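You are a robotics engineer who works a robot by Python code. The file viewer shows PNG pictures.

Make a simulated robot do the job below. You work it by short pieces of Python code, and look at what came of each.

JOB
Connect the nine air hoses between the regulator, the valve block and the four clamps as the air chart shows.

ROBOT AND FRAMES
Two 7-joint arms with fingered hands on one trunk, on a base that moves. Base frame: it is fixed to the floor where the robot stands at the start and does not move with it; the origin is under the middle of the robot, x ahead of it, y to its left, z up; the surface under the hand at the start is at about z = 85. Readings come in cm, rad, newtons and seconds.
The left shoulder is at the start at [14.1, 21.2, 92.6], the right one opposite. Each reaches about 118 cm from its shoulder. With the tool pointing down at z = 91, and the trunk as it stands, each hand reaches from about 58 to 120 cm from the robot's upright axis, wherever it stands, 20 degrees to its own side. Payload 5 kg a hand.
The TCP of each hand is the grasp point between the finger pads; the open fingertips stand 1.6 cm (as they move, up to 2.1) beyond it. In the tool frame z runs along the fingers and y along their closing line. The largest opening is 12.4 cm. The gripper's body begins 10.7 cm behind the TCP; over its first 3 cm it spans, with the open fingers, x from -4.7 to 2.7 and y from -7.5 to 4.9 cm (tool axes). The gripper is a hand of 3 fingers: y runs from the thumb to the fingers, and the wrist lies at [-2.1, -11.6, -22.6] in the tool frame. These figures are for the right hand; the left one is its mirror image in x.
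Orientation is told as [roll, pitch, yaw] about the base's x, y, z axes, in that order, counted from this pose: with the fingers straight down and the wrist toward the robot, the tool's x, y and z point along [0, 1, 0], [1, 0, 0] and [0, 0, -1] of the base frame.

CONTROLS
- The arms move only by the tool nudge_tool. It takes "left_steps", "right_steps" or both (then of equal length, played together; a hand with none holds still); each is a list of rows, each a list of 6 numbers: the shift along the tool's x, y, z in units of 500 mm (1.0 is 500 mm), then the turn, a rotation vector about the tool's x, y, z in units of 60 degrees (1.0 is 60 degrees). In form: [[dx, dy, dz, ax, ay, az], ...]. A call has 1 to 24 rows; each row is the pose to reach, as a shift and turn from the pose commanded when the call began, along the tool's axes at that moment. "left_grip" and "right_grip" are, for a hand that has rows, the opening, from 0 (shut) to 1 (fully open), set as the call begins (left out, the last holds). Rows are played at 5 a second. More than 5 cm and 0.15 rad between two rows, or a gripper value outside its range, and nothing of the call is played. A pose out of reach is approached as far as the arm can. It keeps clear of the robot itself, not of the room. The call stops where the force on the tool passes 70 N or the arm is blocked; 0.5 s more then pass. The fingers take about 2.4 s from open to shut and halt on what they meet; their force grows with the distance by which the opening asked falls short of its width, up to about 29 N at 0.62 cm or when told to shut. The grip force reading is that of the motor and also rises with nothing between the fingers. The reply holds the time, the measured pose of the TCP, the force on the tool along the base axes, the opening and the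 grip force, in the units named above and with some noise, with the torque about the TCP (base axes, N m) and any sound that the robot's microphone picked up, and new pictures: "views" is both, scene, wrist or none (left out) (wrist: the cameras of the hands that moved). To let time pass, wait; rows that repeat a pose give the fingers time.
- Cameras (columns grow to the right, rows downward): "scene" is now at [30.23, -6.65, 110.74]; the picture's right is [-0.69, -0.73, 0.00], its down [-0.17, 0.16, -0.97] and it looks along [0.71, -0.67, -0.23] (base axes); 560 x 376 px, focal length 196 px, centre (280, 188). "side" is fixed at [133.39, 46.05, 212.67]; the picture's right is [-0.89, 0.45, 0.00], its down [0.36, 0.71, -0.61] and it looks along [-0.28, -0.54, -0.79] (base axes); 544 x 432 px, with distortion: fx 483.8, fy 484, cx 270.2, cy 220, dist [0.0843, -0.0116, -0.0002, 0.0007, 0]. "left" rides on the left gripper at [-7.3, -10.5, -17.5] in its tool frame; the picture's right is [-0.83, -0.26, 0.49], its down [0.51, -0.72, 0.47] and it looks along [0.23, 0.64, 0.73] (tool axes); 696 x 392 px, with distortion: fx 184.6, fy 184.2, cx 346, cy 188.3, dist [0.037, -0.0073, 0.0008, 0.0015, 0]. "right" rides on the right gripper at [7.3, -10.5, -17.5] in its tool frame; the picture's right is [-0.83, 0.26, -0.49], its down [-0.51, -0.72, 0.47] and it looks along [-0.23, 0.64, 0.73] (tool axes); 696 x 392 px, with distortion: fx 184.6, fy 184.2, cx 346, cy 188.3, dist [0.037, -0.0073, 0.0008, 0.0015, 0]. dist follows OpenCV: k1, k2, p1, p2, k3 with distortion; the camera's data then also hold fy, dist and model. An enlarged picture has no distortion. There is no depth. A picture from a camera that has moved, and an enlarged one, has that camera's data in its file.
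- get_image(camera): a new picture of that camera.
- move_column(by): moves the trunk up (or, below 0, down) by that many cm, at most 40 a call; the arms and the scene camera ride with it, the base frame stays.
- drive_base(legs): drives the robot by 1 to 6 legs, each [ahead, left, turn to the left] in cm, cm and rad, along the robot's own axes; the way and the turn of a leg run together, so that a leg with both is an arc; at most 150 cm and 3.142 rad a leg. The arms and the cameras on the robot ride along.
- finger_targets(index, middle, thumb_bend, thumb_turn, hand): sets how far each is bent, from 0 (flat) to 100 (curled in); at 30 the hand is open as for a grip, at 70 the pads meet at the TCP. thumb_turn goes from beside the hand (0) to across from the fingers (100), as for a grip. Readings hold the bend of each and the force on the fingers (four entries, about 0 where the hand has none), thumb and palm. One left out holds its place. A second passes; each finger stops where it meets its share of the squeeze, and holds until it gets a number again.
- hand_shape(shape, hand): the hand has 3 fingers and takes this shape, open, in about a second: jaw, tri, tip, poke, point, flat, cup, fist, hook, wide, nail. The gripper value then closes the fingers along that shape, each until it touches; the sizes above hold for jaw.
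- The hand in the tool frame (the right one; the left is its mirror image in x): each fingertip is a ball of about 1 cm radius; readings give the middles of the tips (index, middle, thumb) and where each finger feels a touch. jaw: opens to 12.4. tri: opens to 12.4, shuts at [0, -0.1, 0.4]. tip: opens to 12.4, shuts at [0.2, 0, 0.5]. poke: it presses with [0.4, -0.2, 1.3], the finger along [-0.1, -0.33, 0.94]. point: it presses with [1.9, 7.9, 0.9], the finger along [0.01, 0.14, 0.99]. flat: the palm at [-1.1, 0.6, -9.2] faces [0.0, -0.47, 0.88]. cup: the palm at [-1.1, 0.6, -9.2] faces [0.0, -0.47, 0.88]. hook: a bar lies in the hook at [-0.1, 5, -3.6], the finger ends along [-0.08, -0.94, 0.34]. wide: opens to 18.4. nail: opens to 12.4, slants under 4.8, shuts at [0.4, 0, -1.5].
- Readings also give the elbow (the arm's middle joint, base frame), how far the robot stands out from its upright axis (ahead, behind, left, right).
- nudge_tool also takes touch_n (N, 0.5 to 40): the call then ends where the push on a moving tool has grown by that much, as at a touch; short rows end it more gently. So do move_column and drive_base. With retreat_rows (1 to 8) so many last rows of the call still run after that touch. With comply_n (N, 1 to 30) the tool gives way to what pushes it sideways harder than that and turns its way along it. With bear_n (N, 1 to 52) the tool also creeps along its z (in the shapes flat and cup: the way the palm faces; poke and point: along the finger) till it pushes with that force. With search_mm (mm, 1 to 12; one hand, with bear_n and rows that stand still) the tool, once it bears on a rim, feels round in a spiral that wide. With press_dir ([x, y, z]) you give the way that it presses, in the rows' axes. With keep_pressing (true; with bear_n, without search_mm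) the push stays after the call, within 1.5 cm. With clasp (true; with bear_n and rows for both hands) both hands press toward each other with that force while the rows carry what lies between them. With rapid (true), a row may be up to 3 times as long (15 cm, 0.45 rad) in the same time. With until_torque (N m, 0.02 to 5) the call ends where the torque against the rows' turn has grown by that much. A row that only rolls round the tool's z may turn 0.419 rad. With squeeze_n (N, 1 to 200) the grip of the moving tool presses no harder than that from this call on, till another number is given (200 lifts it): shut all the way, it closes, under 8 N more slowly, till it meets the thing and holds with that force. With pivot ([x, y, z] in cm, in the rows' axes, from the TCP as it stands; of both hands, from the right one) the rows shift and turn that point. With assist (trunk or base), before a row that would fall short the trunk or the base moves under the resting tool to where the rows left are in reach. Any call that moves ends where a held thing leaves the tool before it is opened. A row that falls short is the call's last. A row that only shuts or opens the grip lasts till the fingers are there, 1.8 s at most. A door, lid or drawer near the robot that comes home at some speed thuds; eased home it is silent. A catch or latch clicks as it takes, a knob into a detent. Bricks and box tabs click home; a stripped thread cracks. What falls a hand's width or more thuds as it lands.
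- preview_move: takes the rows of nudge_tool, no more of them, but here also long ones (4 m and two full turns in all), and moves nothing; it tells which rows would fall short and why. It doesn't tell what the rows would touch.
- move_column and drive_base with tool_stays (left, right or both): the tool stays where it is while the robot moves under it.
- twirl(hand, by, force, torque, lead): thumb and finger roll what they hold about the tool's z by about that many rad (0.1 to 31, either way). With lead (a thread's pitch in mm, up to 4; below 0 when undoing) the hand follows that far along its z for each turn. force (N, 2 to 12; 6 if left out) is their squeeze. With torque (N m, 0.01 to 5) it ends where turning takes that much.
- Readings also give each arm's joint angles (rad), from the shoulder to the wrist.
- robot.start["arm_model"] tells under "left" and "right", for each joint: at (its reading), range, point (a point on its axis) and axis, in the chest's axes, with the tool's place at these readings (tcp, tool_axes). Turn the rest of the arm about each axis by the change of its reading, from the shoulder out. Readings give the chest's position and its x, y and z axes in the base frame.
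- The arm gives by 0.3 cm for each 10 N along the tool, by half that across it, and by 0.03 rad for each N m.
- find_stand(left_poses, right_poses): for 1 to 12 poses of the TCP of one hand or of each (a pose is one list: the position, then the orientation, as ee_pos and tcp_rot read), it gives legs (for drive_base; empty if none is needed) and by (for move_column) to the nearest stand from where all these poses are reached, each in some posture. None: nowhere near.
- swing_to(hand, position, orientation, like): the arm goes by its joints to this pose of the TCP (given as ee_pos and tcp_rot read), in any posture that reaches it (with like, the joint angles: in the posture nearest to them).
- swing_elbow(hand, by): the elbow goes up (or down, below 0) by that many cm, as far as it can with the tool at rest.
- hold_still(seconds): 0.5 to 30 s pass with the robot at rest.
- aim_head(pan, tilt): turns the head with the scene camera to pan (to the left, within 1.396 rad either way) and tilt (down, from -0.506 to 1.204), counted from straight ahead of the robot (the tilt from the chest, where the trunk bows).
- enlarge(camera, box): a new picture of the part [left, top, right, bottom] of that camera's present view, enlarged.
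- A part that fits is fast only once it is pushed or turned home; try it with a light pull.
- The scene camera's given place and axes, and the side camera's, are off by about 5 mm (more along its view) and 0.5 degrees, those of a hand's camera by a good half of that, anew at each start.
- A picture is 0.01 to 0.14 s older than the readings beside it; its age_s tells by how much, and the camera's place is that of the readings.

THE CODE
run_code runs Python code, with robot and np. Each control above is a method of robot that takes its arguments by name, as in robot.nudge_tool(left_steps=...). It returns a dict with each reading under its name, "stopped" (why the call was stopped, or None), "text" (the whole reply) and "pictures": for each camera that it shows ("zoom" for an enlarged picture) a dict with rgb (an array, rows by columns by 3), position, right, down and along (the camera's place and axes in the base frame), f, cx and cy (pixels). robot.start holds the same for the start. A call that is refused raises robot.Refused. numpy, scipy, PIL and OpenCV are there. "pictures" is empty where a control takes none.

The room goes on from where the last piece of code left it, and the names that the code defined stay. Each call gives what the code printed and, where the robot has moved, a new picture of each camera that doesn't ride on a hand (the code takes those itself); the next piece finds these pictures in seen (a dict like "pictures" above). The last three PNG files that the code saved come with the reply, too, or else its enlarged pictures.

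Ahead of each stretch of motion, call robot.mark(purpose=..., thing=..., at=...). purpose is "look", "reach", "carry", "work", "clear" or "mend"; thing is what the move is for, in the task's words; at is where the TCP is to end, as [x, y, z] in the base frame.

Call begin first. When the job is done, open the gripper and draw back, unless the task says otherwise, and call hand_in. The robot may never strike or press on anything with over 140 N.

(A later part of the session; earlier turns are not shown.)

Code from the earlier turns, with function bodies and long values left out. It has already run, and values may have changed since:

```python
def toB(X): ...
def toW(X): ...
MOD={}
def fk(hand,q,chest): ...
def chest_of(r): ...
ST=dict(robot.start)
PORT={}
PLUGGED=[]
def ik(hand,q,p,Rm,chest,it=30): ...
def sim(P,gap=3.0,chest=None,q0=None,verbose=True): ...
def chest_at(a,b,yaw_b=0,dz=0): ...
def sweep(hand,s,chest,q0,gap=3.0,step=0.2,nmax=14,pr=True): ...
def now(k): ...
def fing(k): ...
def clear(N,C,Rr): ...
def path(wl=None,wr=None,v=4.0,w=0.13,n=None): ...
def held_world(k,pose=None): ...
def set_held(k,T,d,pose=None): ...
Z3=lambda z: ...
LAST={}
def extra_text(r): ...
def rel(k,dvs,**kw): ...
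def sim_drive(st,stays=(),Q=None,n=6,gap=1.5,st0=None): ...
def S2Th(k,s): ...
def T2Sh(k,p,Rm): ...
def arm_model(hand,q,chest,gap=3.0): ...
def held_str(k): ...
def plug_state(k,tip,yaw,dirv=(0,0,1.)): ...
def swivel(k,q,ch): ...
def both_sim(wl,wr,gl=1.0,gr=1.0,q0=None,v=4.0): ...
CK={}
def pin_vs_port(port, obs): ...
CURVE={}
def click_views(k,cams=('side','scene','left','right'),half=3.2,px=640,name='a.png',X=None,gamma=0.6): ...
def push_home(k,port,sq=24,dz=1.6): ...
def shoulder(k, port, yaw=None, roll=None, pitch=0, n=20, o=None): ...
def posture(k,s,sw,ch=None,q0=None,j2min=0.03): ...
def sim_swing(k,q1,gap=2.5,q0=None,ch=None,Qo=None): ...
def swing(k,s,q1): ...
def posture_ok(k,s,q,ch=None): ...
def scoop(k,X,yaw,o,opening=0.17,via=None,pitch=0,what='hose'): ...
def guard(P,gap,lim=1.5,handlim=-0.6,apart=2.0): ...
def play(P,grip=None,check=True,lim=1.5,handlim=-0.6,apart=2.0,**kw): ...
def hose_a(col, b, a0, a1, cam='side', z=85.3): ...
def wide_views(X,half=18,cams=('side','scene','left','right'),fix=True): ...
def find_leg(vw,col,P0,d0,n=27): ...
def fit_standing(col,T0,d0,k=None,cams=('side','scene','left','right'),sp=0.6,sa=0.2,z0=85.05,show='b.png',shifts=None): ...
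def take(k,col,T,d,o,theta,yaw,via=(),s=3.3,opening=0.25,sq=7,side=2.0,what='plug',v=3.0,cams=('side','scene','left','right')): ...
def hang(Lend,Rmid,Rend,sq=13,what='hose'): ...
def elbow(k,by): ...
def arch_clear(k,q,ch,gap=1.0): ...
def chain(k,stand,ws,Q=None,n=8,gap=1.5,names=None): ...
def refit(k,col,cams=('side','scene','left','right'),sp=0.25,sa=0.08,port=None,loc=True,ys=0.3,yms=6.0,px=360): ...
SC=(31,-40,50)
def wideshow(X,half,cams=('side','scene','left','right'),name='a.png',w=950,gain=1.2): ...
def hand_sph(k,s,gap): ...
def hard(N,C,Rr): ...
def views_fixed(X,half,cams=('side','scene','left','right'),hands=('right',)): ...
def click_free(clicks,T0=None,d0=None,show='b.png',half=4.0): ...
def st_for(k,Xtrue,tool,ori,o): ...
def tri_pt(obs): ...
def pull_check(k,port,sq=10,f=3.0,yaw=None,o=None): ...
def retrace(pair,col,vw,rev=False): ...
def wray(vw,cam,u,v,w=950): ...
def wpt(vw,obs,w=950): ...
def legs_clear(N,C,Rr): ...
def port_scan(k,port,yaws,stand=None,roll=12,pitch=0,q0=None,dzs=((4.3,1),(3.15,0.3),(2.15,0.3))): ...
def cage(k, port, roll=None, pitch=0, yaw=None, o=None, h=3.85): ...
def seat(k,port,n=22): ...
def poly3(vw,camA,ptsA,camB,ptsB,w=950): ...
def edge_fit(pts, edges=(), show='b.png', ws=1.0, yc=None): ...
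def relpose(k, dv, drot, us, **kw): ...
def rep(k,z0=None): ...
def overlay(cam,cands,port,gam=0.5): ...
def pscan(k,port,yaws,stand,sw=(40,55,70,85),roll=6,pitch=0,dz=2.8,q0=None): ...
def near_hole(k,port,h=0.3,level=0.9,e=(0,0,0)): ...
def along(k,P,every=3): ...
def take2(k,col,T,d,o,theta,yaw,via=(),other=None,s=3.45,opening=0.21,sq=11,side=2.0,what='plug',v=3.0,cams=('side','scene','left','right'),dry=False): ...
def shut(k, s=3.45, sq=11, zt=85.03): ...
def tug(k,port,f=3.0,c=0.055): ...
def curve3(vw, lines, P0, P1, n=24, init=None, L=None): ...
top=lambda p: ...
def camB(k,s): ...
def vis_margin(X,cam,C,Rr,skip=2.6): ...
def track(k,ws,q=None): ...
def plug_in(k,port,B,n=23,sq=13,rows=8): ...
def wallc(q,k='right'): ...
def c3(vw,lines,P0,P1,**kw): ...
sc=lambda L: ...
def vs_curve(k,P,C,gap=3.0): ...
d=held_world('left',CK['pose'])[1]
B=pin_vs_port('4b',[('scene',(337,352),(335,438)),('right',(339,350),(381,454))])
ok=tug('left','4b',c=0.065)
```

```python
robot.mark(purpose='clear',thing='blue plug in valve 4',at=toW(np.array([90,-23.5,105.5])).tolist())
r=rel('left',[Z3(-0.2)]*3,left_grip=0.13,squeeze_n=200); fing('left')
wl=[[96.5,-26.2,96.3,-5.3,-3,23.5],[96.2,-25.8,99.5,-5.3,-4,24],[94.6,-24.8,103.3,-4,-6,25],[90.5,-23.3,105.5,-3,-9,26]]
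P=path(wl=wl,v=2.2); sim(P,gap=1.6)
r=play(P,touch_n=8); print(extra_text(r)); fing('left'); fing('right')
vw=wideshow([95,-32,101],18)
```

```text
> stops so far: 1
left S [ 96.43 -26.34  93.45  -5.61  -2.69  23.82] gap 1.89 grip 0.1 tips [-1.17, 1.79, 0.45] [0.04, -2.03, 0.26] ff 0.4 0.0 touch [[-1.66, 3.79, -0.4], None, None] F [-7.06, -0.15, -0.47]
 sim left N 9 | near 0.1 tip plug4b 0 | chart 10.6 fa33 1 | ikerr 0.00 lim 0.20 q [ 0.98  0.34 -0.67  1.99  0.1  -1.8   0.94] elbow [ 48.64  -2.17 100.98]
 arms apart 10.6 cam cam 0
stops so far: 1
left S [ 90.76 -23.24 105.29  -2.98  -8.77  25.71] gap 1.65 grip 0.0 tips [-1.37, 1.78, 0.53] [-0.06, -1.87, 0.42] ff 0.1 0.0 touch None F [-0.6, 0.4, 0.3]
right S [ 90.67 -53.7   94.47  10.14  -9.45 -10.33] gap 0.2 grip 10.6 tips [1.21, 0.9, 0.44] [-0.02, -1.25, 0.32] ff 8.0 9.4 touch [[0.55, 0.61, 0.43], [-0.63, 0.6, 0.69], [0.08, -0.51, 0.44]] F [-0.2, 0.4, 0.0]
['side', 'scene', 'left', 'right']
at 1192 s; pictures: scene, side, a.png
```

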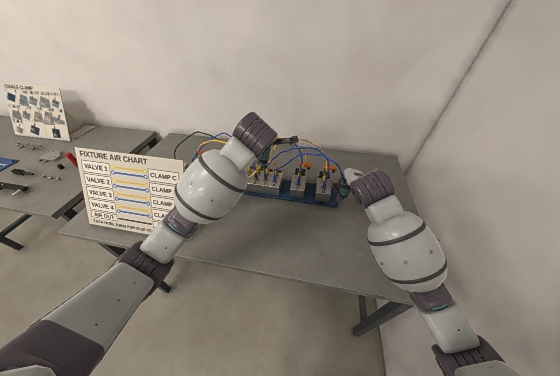

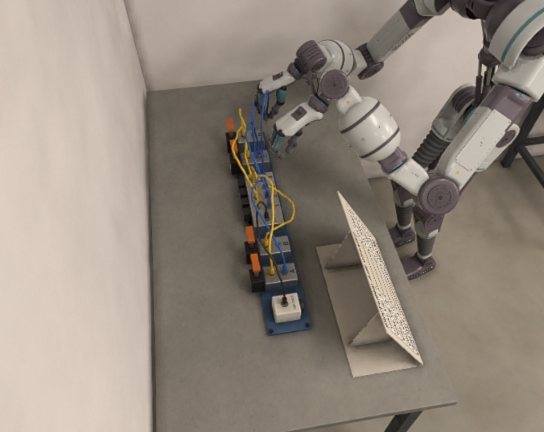

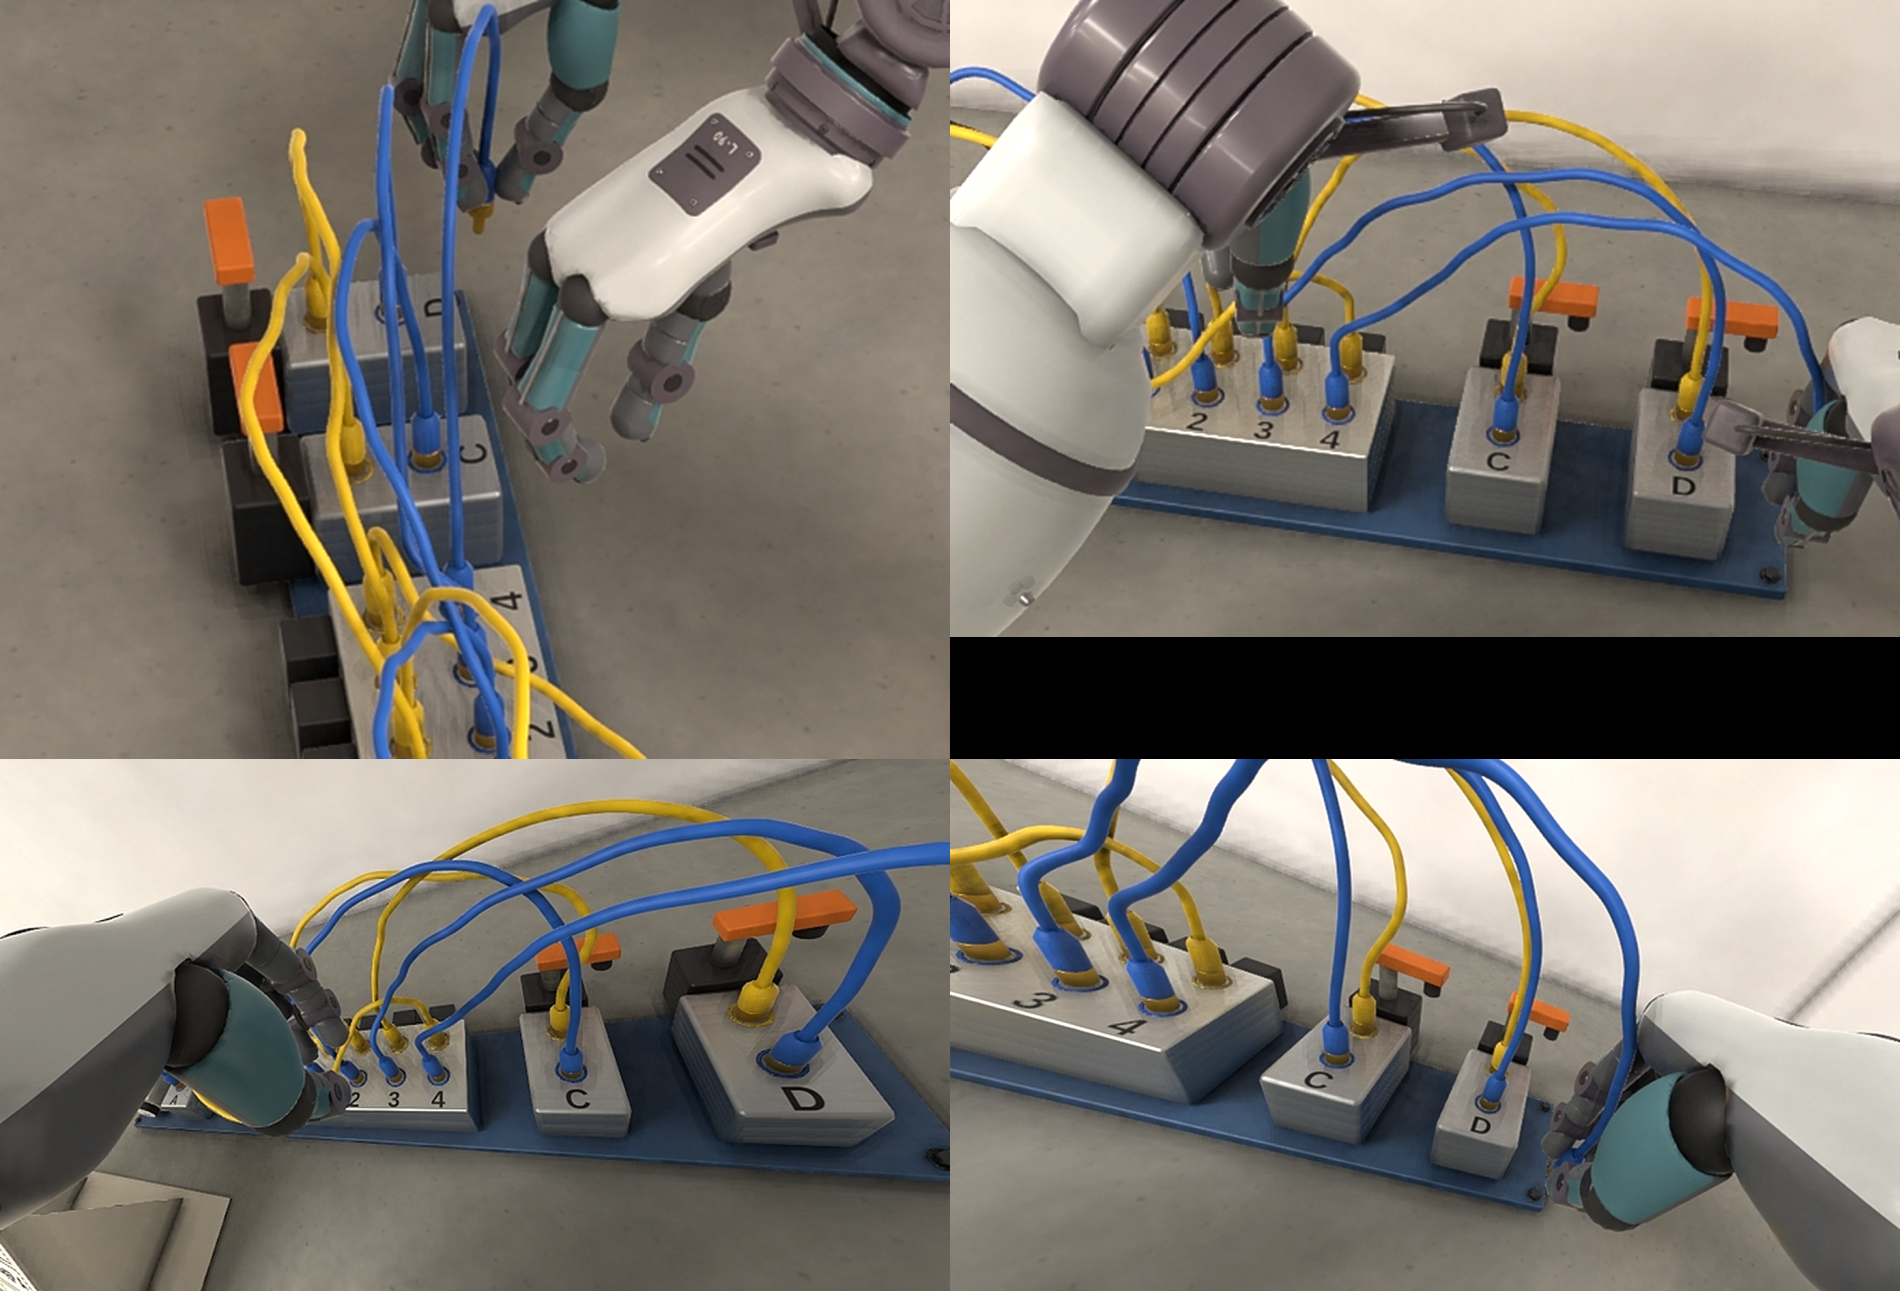

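```python
wl=[[83,-22.5,105,-2,-14,27],[75,-23,103,-1,-23,29],[70,-23.8,101,0,-29,30],[67.5,-24,100,0,-32,30]]
wr=[[90.8,-52.5,106.5,8,-10,-6],[93,-48.5,115.5,6,-11,2],[98,-39,121,7,-12,22],[104.5,-26.5,122,7,-13,46]]
P,Q=both_sim(wl,wr,gl=1.7,v=3.0)
q=np.array(ST['right_joint angles']); ws=[]
for p,Rm in P['right']:
    q,e=ik('right',q,p,Rm,chest_of(ST)); ws.append(wallc(q))
print(np.round(ws,1))
```

```text
 sim left N 18 | near 11.1 el1 table 0 | chart 12.0 fa33 0 | ikerr 0.00 lim 0.02 q [ 0.64  0.57 -1.09  2.49 -0.65 -1.9   1.17] elbow [31.98  4.34 95.37]
 sim right N 18 | near 4.8 el1 wallR 0 | chart 35.3 tip 17 | ikerr 0.00 lim 0.18 q [ 1.29  0.19 -0.4   1.5   0.79 -1.49  0.02] elbow [ 70.56 -62.72 112.05]
 arms apart 6.8 cam cam 3
  arches left 4.5 tip 3b-Db 0
  arches right 4.2 PIP 3b-Db 0
[ 4.8  4.9  5.2  5.5  5.9  6.7  7.7  8.9 10.1 11.5 13.  14.5 15.9 17.4 19.1 20.9 22.4 22.9]
at 1192 s; pictures: none, as the robot has not moved
```

```python
wl=[[83,-22.5,105,-2,-14,27],[76,-23,103,-1,-23,29],[71,-23.8,101,0,-29,30],[68.5,-24,100,0,-31,30]]
P,Q=both_sim(wl,wr,gl=1.7,v=3.0)
Qd=sim_drive(SC,stays=('right',),Q=Q)
chC=chest_at(*SC)
def seq(k,q,states,ch,gap=1.0,n=5):
    s=T2Sh(k,*fk(k,q,ch)[:2]); rng=MOD[k]['rng']
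    for s2 in states:
        s2=np.array(s2,float); w=(99,); wc=(99,); wa=(99,); lim=9
        for u in np.linspace(0,1,n+1)[1:]:
            q,e=ik(k,q,*S2Th(k,s+(s2-s)*u),ch); M=arm_model(k,q,ch,gap); c=clear(*M); w=min(w,c[0]); wc=min(wc,c[1]); lim=min(lim,np.minimum(q-rng[:,0],rng[:,1]-q).min())
            for key,C in CURVE.items():
                D=np.linalg.norm(M[1][:,None]-C[None],axis=2).min(1)-M[2]-0.3; j=np.argmin(D); wa=min(wa,(round(float(D[j]),1),M[0][j],'-'.join(key)))
        print(np.round(s2,1),'near',*w,'| chart',*wc,'| arch',*wa,'| lim %.2f e %.1f sw %.0f'%(lim,e,swivel(k,q,ch)),'el',np.round(toB(fk(k,q,ch)[2][3])))
        s=s2
    return q
q=seq('right',Qd['right'],[(102,-18,121,7,-11,54),(98.5,-7,118,7,-8,66)],chC)
s=np.array((98.5,-7,118,7,-8,66.))
qs=sweep('right',s,chC,q,pr=False,step=0.1,nmax=25)
for qq in qs[::3]: print(round(swivel('right',qq,chC)),np.round(toB(fk('right',qq,chC)[2][3]),1),np.round(qq,2))
print(held_str('right'))
for yaw in (60,75,88): print(np.round(plug_state('right',PORT['Bb']+Z3(1.2),yaw),1))
```

```text
sim left N 18 | near 11.1 el1 table 0 | chart 12.0 fa33 0 | ikerr 0.00 lim 0.04 q [ 0.65  0.56 -1.06  2.48 -0.61 -1.9   1.16] elbow [32.63  4.05 95.38]
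 sim right N 18 | near 4.8 el1 wallR 0 | chart 35.3 tip 17 | ikerr 0.00 lim 0.18 q [ 1.29  0.19 -0.4   1.5   0.79 -1.49  0.02] elbow [ 70.56 -62.72 112.05]
 arms apart 6.9 cam cam 3
  arches left 4.5 tip 3b-Db 0
  arches right 4.2 PIP 3b-Db 0
 drive left near 8.1 tip CHART | chart 8.1 tip | lim 0.04 e 0.0 q [ 0.65  0.56 -1.06  2.48 -0.61 -1.9   1.16] el [10  4 95] S [ 56.    5.  100.   -0.  -31.   69.3]
 drive right near 10.4 el2 blkD | chart 35.3 tip | lim 0.27 e 0.0 q [ 0.59  0.79  0.44  2.19  0.94 -1.73  0.3 ] el [ 85 -63 104] S [104.5 -26.5 122.    7.  -13.   46. ]
 apart 18.8
[102. -18. 121.   7. -11.  54.] near 8.2 el2 blkD | chart 27.6 tip | arch 2.2 fa33 3b-Db | lim 0.28 e 0.0 sw 31 el [ 87. -58. 105.]
[ 98.5  -7.  118.    7.   -8.   66. ] near 5.9 el2 plugDb | chart 18.4 tip | arch -2.8 fa33 3b-Db | lim 0.31 e 0.0 sw 32 el [ 88. -51. 106.]
1 [ 78.8 -34.4 100. ] [ 0.95  0.24  0.25  2.01  0.59 -1.99 -0.13]
13 [ 82.4 -40.5 100.9] [ 0.91  0.39  0.14  2.01  0.74 -1.89  0.01]
24 [ 85.8 -46.7 103.2] [ 0.9   0.56  0.03  2.01  0.87 -1.76  0.14]
36 [ 88.9 -52.5 107. ] [ 0.9   0.72 -0.09  2.01  0.98 -1.62  0.25]
48 [ 91.4 -57.5 111.9] [ 0.94  0.89 -0.24  2.01  1.08 -1.47  0.34]
58 [ 93.1 -61.2 117.3] [ 1.02  1.03 -0.41  2.01  1.16 -1.32  0.41]
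67 [ 94.  -63.6 122.2] [ 1.15  1.13 -0.61  2.01  1.22 -1.2   0.46]
73 [ 94.5 -65.  126.2] [ 1.31  1.21 -0.83  2.01  1.26 -1.11  0.5 ]
79 [ 94.6 -65.9 129.4] [ 1.49  1.25 -1.05  2.01  1.29 -1.03  0.53]
83 [ 94.7 -66.4 132.2] [ 1.68  1.27 -1.27  2.01  1.32 -0.97  0.55]
87 [ 94.6 -66.6 134.7] [ 1.87  1.28 -1.5   2.01  1.34 -0.91  0.57]
91 [ 94.4 -66.8 137.1] [ 2.06  1.28 -1.72  2.01  1.36 -0.85  0.58]
in hand: theta 83.0 yawmis 5.5 pinch at 3.82 offset [-0.36  0.12 -0.03]
[96.4  1.5 96.2  7.  -5.5 60. ]
[96.4  1.4 96.2  7.  -5.5 75. ]
[96.4  1.3 96.2  7.  -5.5 88. ]
at 1192 s; pictures: none, as the robot has not moved
```

```python
robot.mark(purpose='carry',thing='last blue plug toward clamp B',at=S2Th('right',np.array(wr[-1],float))[0].tolist())
P=path(wl=wl,wr=wr,v=3.0)
r=play(P); print(extra_text(r)); fing('left'); fing('right')
vw=wideshow([98,-24,110],22)
```

```text
stops so far: 1
left S [ 68.62 -23.86 100.09   0.11 -30.37  29.84] gap 1.65 grip 0.1 tips [-1.37, 1.78, 0.53] [-0.06, -1.87, 0.42] ff 0.1 0.1 touch None F [0.5, 0.5, 0.6]
right S [104.71 -26.82 122.17   6.65 -13.35  45.71] gap 0.2 grip 9.7 tips [1.21, 0.9, 0.44] [-0.12, -1.31, 0.28] ff 7.9 9.2 touch [[0.6, 0.63, 0.41], [-0.64, 0.62, 0.84], [0.04, -0.54, 0.39]] F [-0.3, 0.5, -0.8]
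['side', 'scene', 'left', 'right']
at 1196 s; pictures: scene, side, a.png
```

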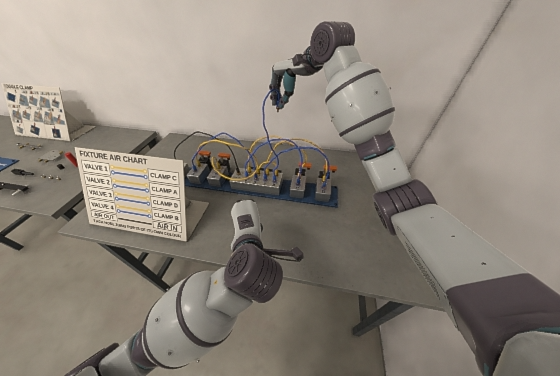

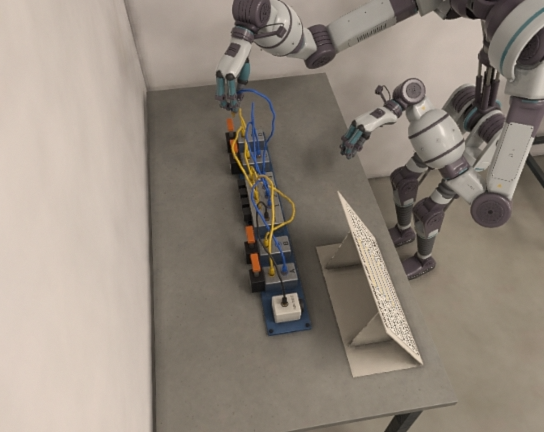

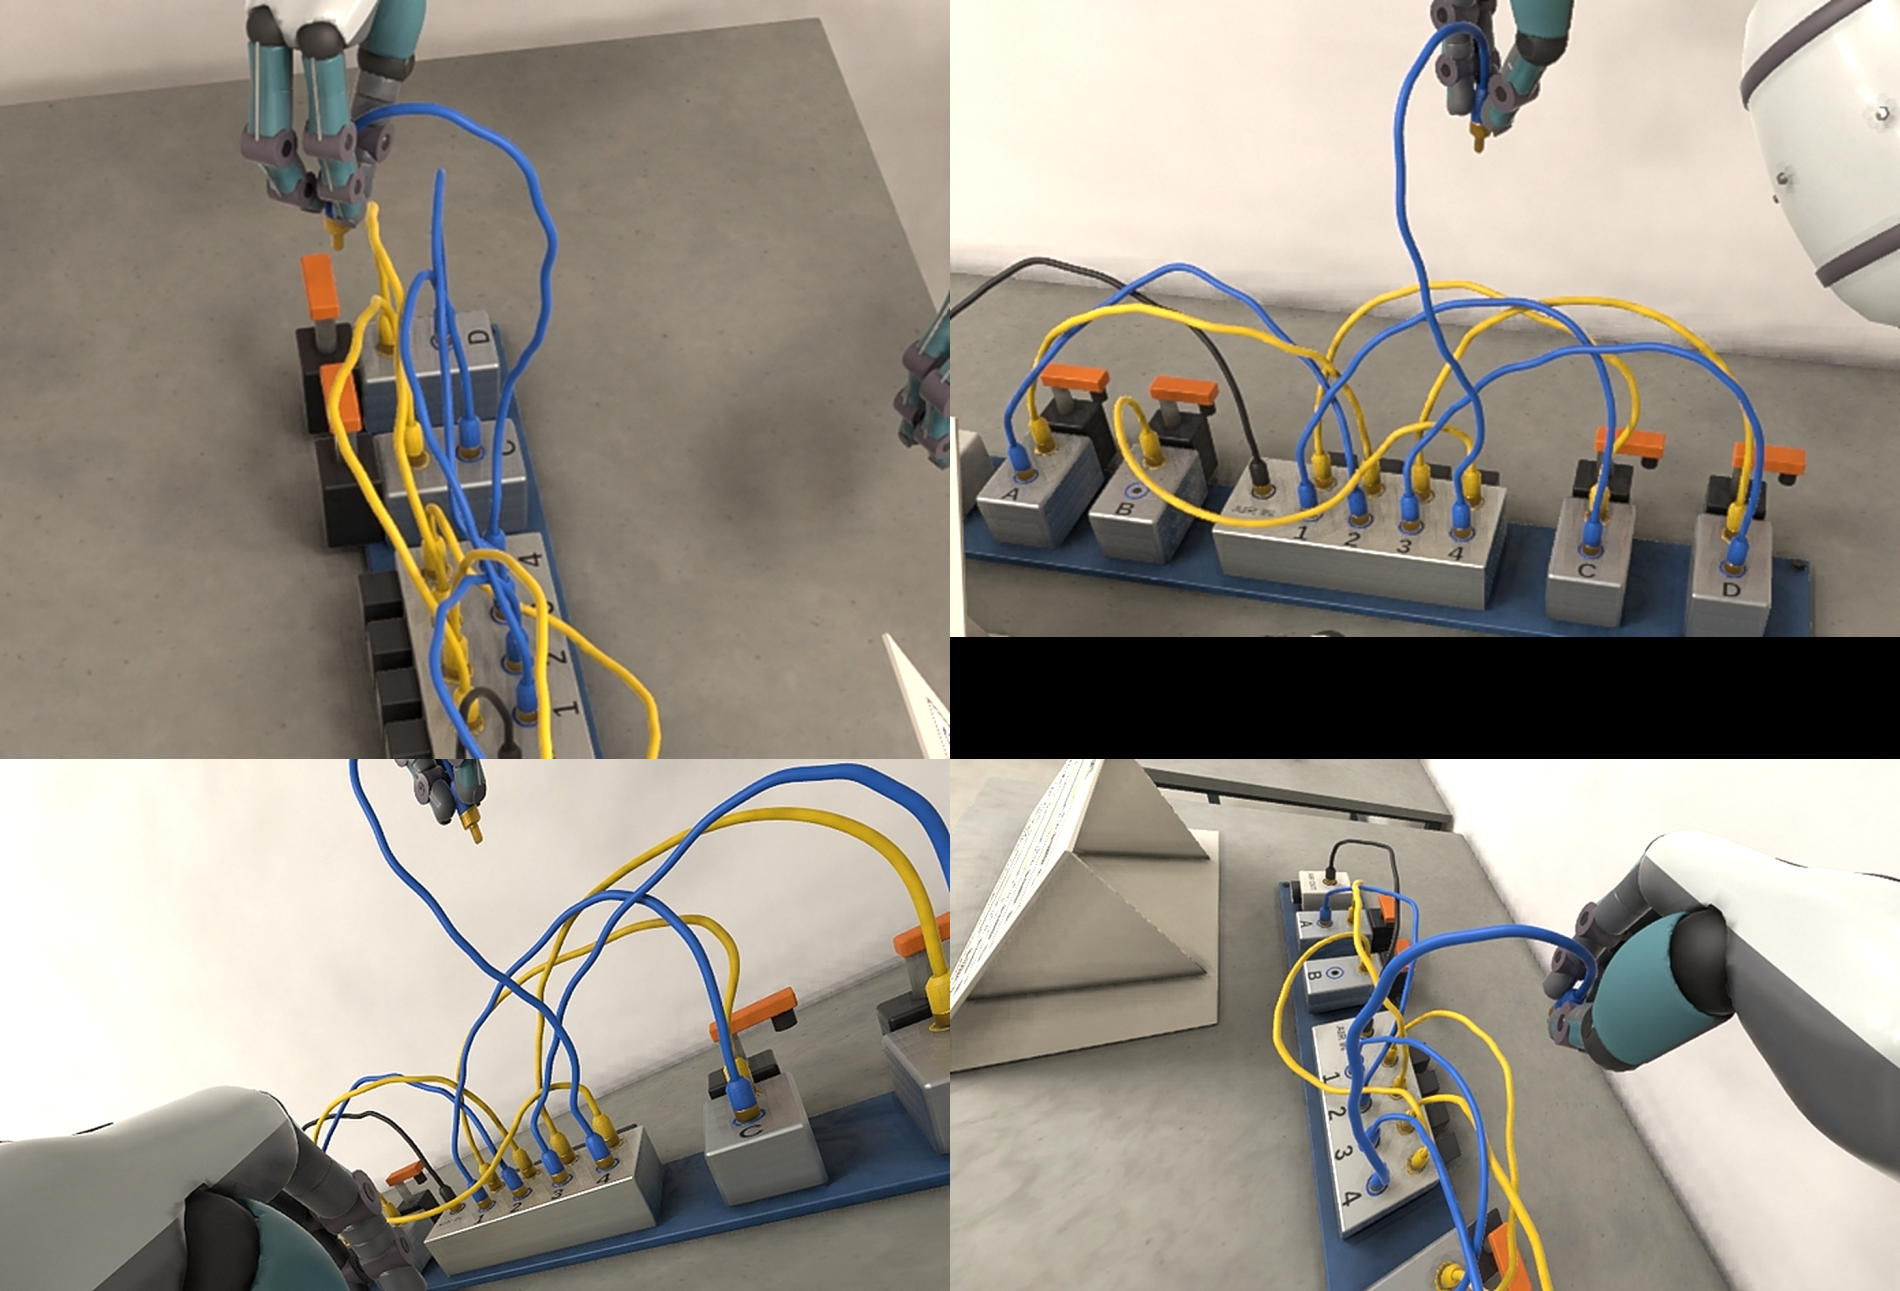

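```python
click_views('right',cams=('side','scene','left','right'))
vw=wideshow([96,-4,100],17,name='b.png')
```

```text
right ports [] shift [0. 0. 0.] | vs cmd [ 0.09 -0.22  0.09]
left ports [] shift [0. 0. 0.] | vs cmd [ 0.08  0.13 -0.14]
scene ports ['Bb'] shift [-0.02  0.05  0.02]
['side', 'scene', 'left', 'right']
['side', 'scene', 'left', 'right']
at 1196 s; pictures: a.png, b.png
```

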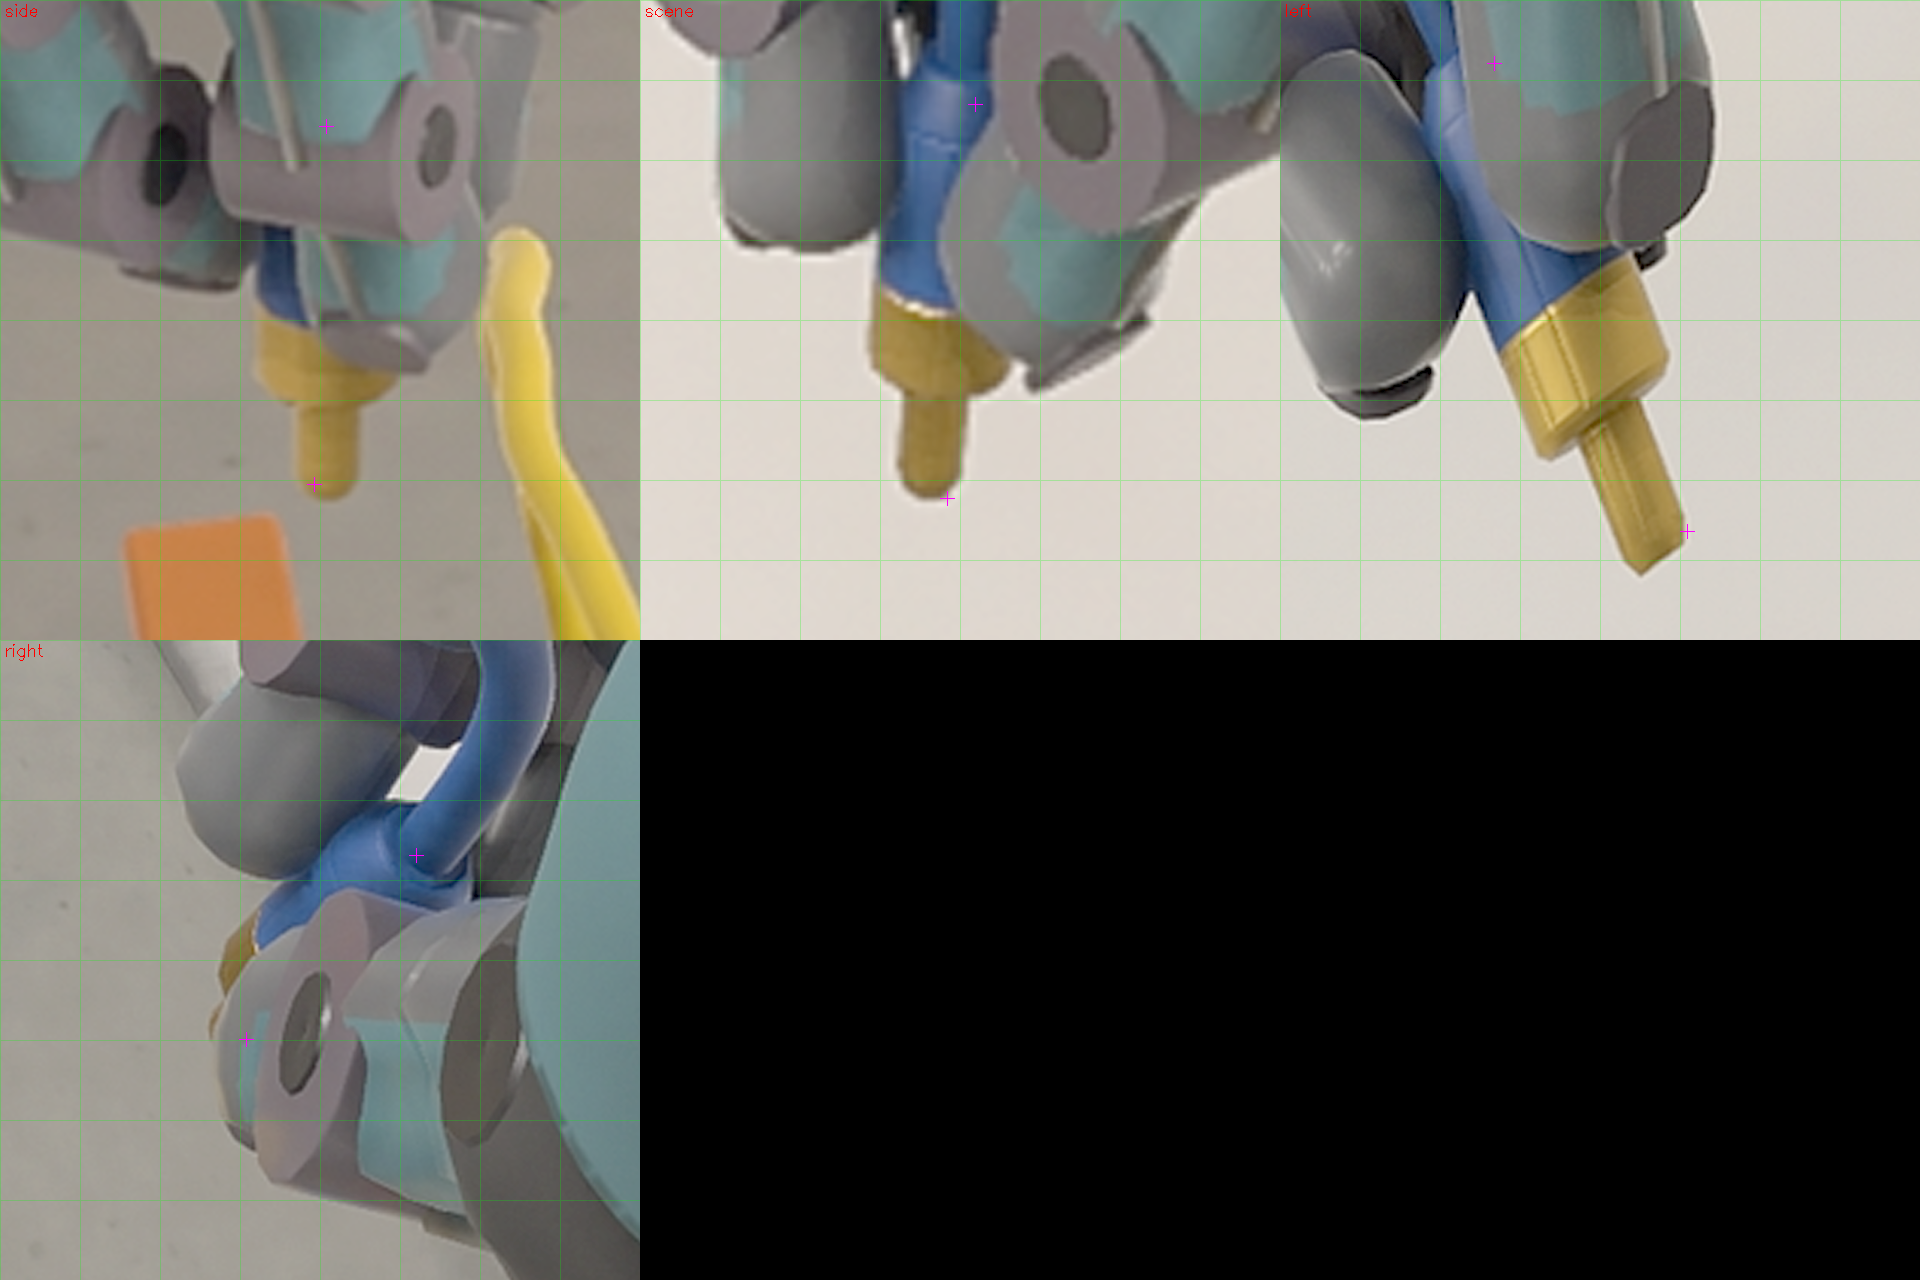

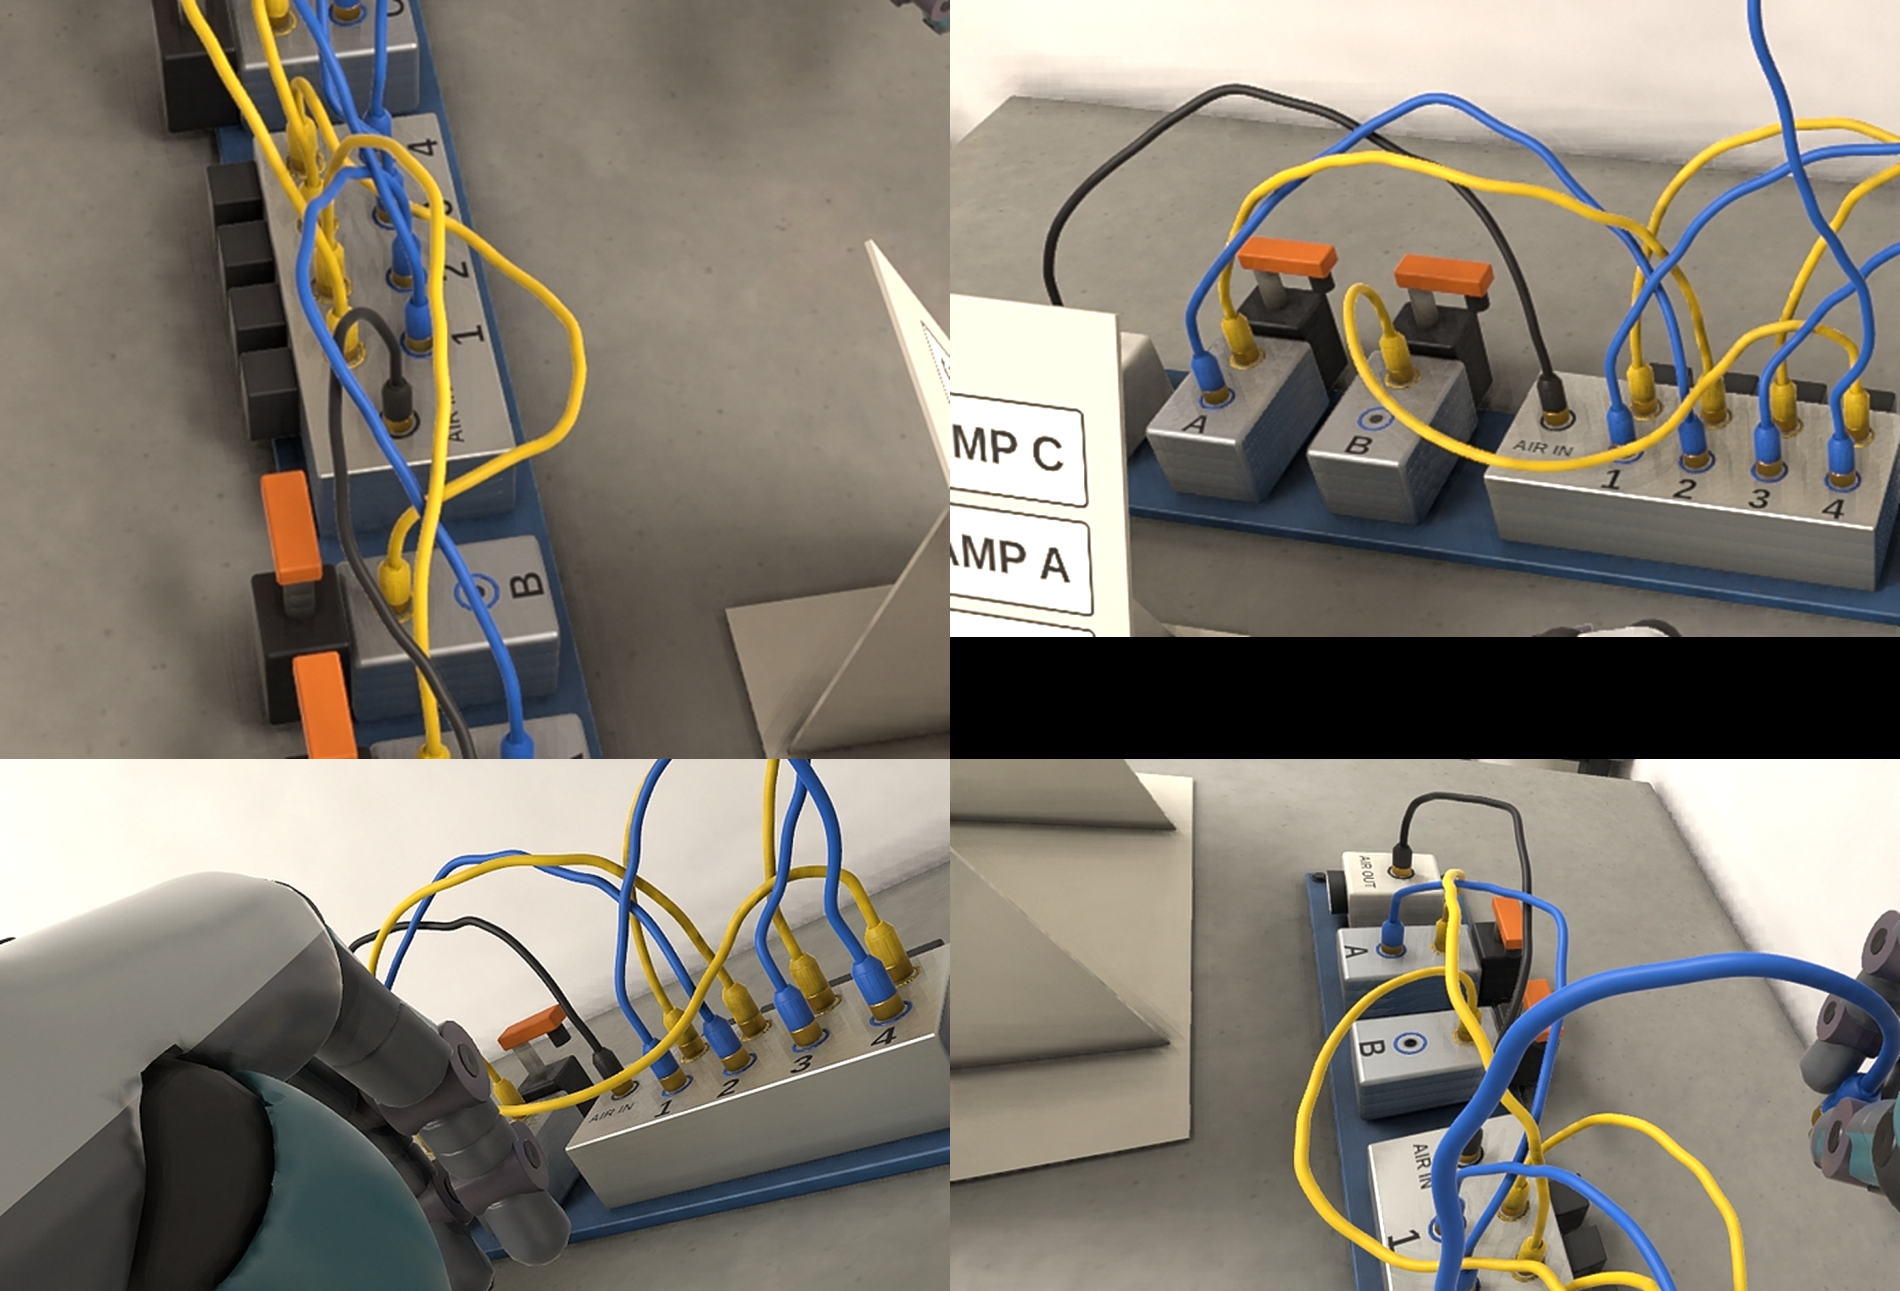

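```python
T,d=edge_fit([('side',0.33,328,468),('scene',0.33,290,467),('scene',4.5,323,72),('left',0.33,370,533),('right',4.5,422,210)],ws=0.2,show=None)
sc=lambda L:[(u-950,v) for u,v in L]; rt=lambda L:[(u-950,v-759) for u,v in L]
C=c3(vw,{'side':[(300,82),(320,125),(370,182),(420,212),(480,245),(540,290),(575,335),(580,390),(560,432),(510,458),(450,490),(405,520),(394,560)],
 'scene':sc([(1857,385),(1848,345),(1790,325),(1740,345),(1700,395),(1650,440),(1590,462),(1520,465),(1450,447),(1390,405),(1356,355),(1350,305),(1362,288),(1388,330)]),
 'right':rt([(1560,1282),(1520,1265),(1440,1268),(1385,1255),(1325,1205),(1302,1150),(1312,1085),(1345,1025),(1395,985),(1445,972),(1465,995)])},PORT['4y']+Z3(3.25),PORT['By']+Z3(3.25),init=CURVE[('4y','By')],L=46)
CURVE[('4y','By')]=C; print(np.round(C[::3],1).tolist())
C=c3(vw,{'side':[(325,245),(330,185),(360,140),(400,152),(435,195),(442,300),(441,420),(432,520),(422,620),(430,735)],
 'scene':sc([(1712,380),(1690,300),(1655,238),(1600,212),(1530,188),(1440,170),(1370,157),(1300,170),(1248,205),(1228,265),(1235,315)])},PORT['2y']+Z3(3.25),PORT['Ay']+Z3(3.25),init=CURVE[('2y','Ay')],L=46)
CURVE[('2y','Ay')]=C; print(np.round(C[::3],1).tolist())
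C=c3(vw,{'side':[(400,235),(385,185),(350,173),(315,205),(305,280),(335,360),(385,440),(430,520),(475,590),(510,670),(516,735)],
 'scene':sc([(1690,420),(1675,320),(1635,240),(1580,185),(1520,138),(1440,98),(1380,120),(1310,170),(1240,238),(1198,300),(1200,355)])},PORT['2b']+Z3(3.25),PORT['Ab']+Z3(3.25),init=CURVE[('2b','Ab')],L=46)
CURVE[('2b','Ab')]=C; print(np.round(C[::3],1).tolist())
```

```text
right tip [105.2  -26.34 118.65] dir [-0.11 -0.14  0.98] elev 79.7 az -126.6 | in hand: theta 84.8 yawmis 3.1 pinch at 3.51 offset [-0.25  0.08 -0.02] | sd [0.06 0.05 0.05] chi 10.3
cost 18.5 length 45.3
[[100.4, -26.5, 94.4], [100.6, -26.0, 97.2], [100.4, -23.6, 98.6], [99.4, -20.9, 98.0], [97.6, -19.2, 96.5], [95.2, -17.7, 95.5], [93.0, -15.8, 95.0], [91.5, -13.3, 95.1], [90.4, -10.6, 95.4], [90.3, -7.7, 96.0], [90.9, -4.9, 96.7], [92.3, -2.5, 97.6], [94.2, -0.6, 98.7], [96.8, 0.7, 99.2], [99.3, 1.1, 98.0], [100.4, 1.3, 95.3]]
cost 5.8 length 46.4
[[100.5, -18.0, 94.4], [100.5, -17.7, 97.4], [100.0, -17.3, 100.3], [99.6, -16.4, 103.2], [99.1, -14.5, 105.4], [98.1, -12.1, 106.9], [97.4, -9.4, 108.1], [97.3, -6.4, 108.5], [97.7, -3.4, 108.5], [98.1, -0.5, 107.8], [98.6, 2.2, 106.7], [99.3, 4.7, 105.0], [100.0, 7.0, 103.2], [100.6, 8.8, 100.9], [100.7, 10.3, 98.2], [100.7, 11.2, 95.3]]
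cost 5.7 length 46.2
[[96.7, -18.0, 94.4], [97.5, -17.6, 97.3], [98.5, -16.9, 100.0], [99.8, -15.4, 102.2], [100.7, -13.5, 104.3], [101.4, -11.1, 106.0], [102.3, -8.5, 107.3], [103.0, -5.8, 108.3], [103.3, -2.8, 108.5], [102.6, -0.2, 107.3], [101.5, 2.2, 105.9], [100.3, 4.5, 104.3], [99.2, 6.6, 102.5], [98.0, 8.6, 100.5], [97.2, 10.3, 98.2], [96.9, 11.2, 95.3]]
at 1196 s; pictures: none, as the robot has not moved
```

```python
Qd=sim_drive(SC,stays=('right',))
s=now('right'); qs=sweep('right',s,chC,Qd['right'],pr=False,step=0.1,nmax=25); e0=toB(fk('right',Qd['right'],chC)[2][3])
for by in (14,20,25):
    qq=min(qs,key=lambda q:abs(toB(fk('right',q,chC)[2][3])[2]-e0[2]-by)); print('by',by,round(swivel('right',qq,chC)),np.round(toB(fk('right',qq,chC)[2][3]),1),np.round(qq,2),clear(*arm_model('right',qq,chC,1))[0])
    sH=plug_state('right',PORT['Bb']+Z3(1.2),85); sE=plug_state('right',PORT['Bb']+Z3(-1.3),85)
    q=seq('right',qq,[(101.5,-17,121,7,-11,55),(96.5,-6,117.5,7,-8,67),(91.5,1.5,110.5,6,-5,79),(90.7,5,102,5,-3,84),sH+np.r_[-4.8,3.6,0.3,0,0,0],sH+np.r_[-2,2.4,0.1,0,0,0],sH,sE],chC)
```

```text
drive left near 7.9 tip CHART | chart 7.9 tip | lim 0.04 e 0.0 q [ 0.48  0.45 -0.87  2.48 -0.68 -1.78  0.99] el [10 -3 91] S [ 56.    5.4 100.1   0.1 -30.4  69.2]
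 drive right near 12.4 el2 table | chart 35.6 tip | lim 0.32 e 0.0 q [ 0.54  0.87  0.43  2.19  0.98 -1.65  0.35] el [ 85 -67 106] S [104.8 -26.7 122.1   6.7 -13.3  45.7]
 apart 20.5
by 14 64 [ 85.3 -79.9 121. ] [ 0.1   1.26  0.57  2.19  1.16 -1.24  0.57] (6.8, 'el1', 'wallR')
[101.5 -17.  121.    7.  -11.   55. ] near 7.2 el1 wallR | chart 26.6 tip | arch 10.8 ttip 1b-Cb | lim 0.33 e 0.0 sw 99 el [ 89. -76. 144.]
[ 96.5  -6.  117.5   7.   -8.   67. ] near 13.5 el2 wallR | chart 16.1 tip | arch 7.6 ttip 2y-Ay | lim 0.40 e 0.0 sw 119 el [ 91. -63. 154.]
[ 91.5   1.5 110.5   6.   -5.   79. ] near 9.0 tip CHART | chart 9.0 tip | arch 4.7 mtip 2y-Ay | lim 0.24 e 0.0 sw 127 el [ 93. -51. 154.]
[ 90.7   5.  102.    5.   -3.   84. ] near 7.5 thenar CHART | chart 7.5 thenar | arch 5.0 ttip 4y-By | lim 0.13 e 0.0 sw 131 el [ 94. -44. 151.]
[91.7  5.  96.1  5.2 -3.1 85. ] near 4.3 mtip blkB | chart 7.1 cam | arch 0.3 flange 2y-Ay | lim 0.11 e 0.0 sw 133 el [ 94. -42. 147.]
[94.5  3.8 95.9  5.2 -3.1 85. ] near 3.8 mtip blkB | chart 7.5 cam | arch -2.1 palm3 2y-Ay | lim 0.11 e 0.0 sw 128 el [ 96. -45. 145.]
[96.5  1.4 95.8  5.2 -3.1 85. ] near 1.9 mtip plugBy | chart 10.0 cam | arch -3.2 palm2 2y-Ay | lim 0.21 e 0.0 sw 124 el [ 96. -48. 143.]
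[96.5  1.4 93.3  5.2 -3.1 85. ] near 1.2 mtip blkB | chart 12.1 cam | arch -3.4 palm2 2y-Ay | lim 0.17 e 0.0 sw 126 el [ 96. -47. 142.]
by 20 72 [ 84.9 -82.1 126.1] [-0.2   1.36  0.78  2.19  1.2  -1.12  0.62] (4.9, 'el1', 'wallR')
[101.5 -17.  121.    7.  -11.   55. ] near 5.7 el1 wallR | chart 26.6 tip | arch 10.8 ttip 1b-Cb | lim 0.33 e 0.0 sw 91 el [ 90. -77. 139.]
[ 96.5  -6.  117.5   7.   -8.   67. ] near 13.1 el2 wallR | chart 16.1 tip | arch 7.6 ttip 2y-Ay | lim 0.40 e 0.0 sw 110 el [ 93. -65. 149.]
[ 91.5   1.5 110.5   6.   -5.   79. ] near 9.0 tip CHART | chart 9.0 tip | arch 4.7 mtip 2y-Ay | lim 0.33 e 0.0 sw 119 el [ 94. -53. 150.]
[ 90.7   5.  102.    5.   -3.   84. ] near 7.5 thenar CHART | chart 7.5 thenar | arch 5.0 ttip 4y-By | lim 0.21 e 0.0 sw 124 el [ 95. -46. 147.]
[91.7  5.  96.1  5.2 -3.1 85. ] near 4.3 mtip blkB | chart 7.1 cam | arch 0.3 flange 2y-Ay | lim 0.19 e 0.0 sw 126 el [ 96. -44. 144.]
[94.5  3.8 95.9  5.2 -3.1 85. ] near 3.8 mtip blkB | chart 7.5 cam | arch -2.1 palm3 2y-Ay | lim 0.19 e 0.0 sw 124 el [ 96. -46. 143.]
[96.5  1.4 95.8  5.2 -3.1 85. ] near 1.9 mtip plugBy | chart 10.0 cam | arch -3.2 palm2 2y-Ay | lim 0.17 e 0.0 sw 121 el [ 97. -49. 142.]
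[96.5  1.4 93.3  5.2 -3.1 85. ] near 1.2 mtip blkB | chart 12.1 cam | arch -3.4 palm2 2y-Ay | lim 0.13 e 0.0 sw 123 el [ 97. -48. 141.]
by 25 80 [ 84.3 -83.6 131.4] [-0.79  1.42  1.29  2.19  1.23 -1.    0.68] (3.7, 'el1', 'wallR')
[101.5 -17.  121.    7.  -11.   55. ] near 5.0 el1 wallR | chart 26.6 tip | arch 10.8 ttip 1b-Cb | lim 0.33 e 0.0 sw 87 el [ 90. -76. 136.]
[ 96.5  -6.  117.5   7.   -8.   67. ] near 13.1 el1 wallR | chart 16.1 tip | arch 7.6 ttip 2y-Ay | lim 0.25 e 0.0 sw 95 el [ 94. -66. 140.]
[ 91.5   1.5 110.5   6.   -5.   79. ] near 9.0 tip CHART | chart 9.0 tip | arch 4.7 mtip 2y-Ay | lim 0.13 e 0.0 sw 102 el [ 97. -56. 140.]
[ 90.7   5.  102.    5.   -3.   84. ] near 7.5 thenar CHART | chart 7.5 thenar | arch 5.0 ttip 4y-By | lim 0.02 e 0.0 sw 106 el [ 97. -50. 138.]
[91.7  5.  96.1  5.2 -3.1 85. ] near 4.3 mtip blkB | chart 7.1 cam | arch 0.3 flange 2y-Ay | lim 0.00 e 0.0 sw 111 el [ 97. -48. 137.]
[94.5  3.8 95.9  5.2 -3.1 85. ] near 3.8 mtip blkB | chart 7.5 cam | arch -2.1 palm3 2y-Ay | lim 0.00 e 0.0 sw 111 el [ 97. -50. 137.]
[96.5  1.4 95.8  5.2 -3.1 85. ] near 1.9 mtip plugBy | chart 10.0 cam | arch -3.2 palm2 2y-Ay | lim 0.00 e 0.0 sw 111 el [ 97. -52. 137.]
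[96.5  1.4 93.3  5.2 -3.1 85. ] near 1.2 mtip blkB | chart 12.1 cam | arch -3.4 palm2 2y-Ay | lim 0.00 e 0.0 sw 114 el [ 97. -51. 136.]
at 1196 s; pictures: none, as the robot has not moved
```

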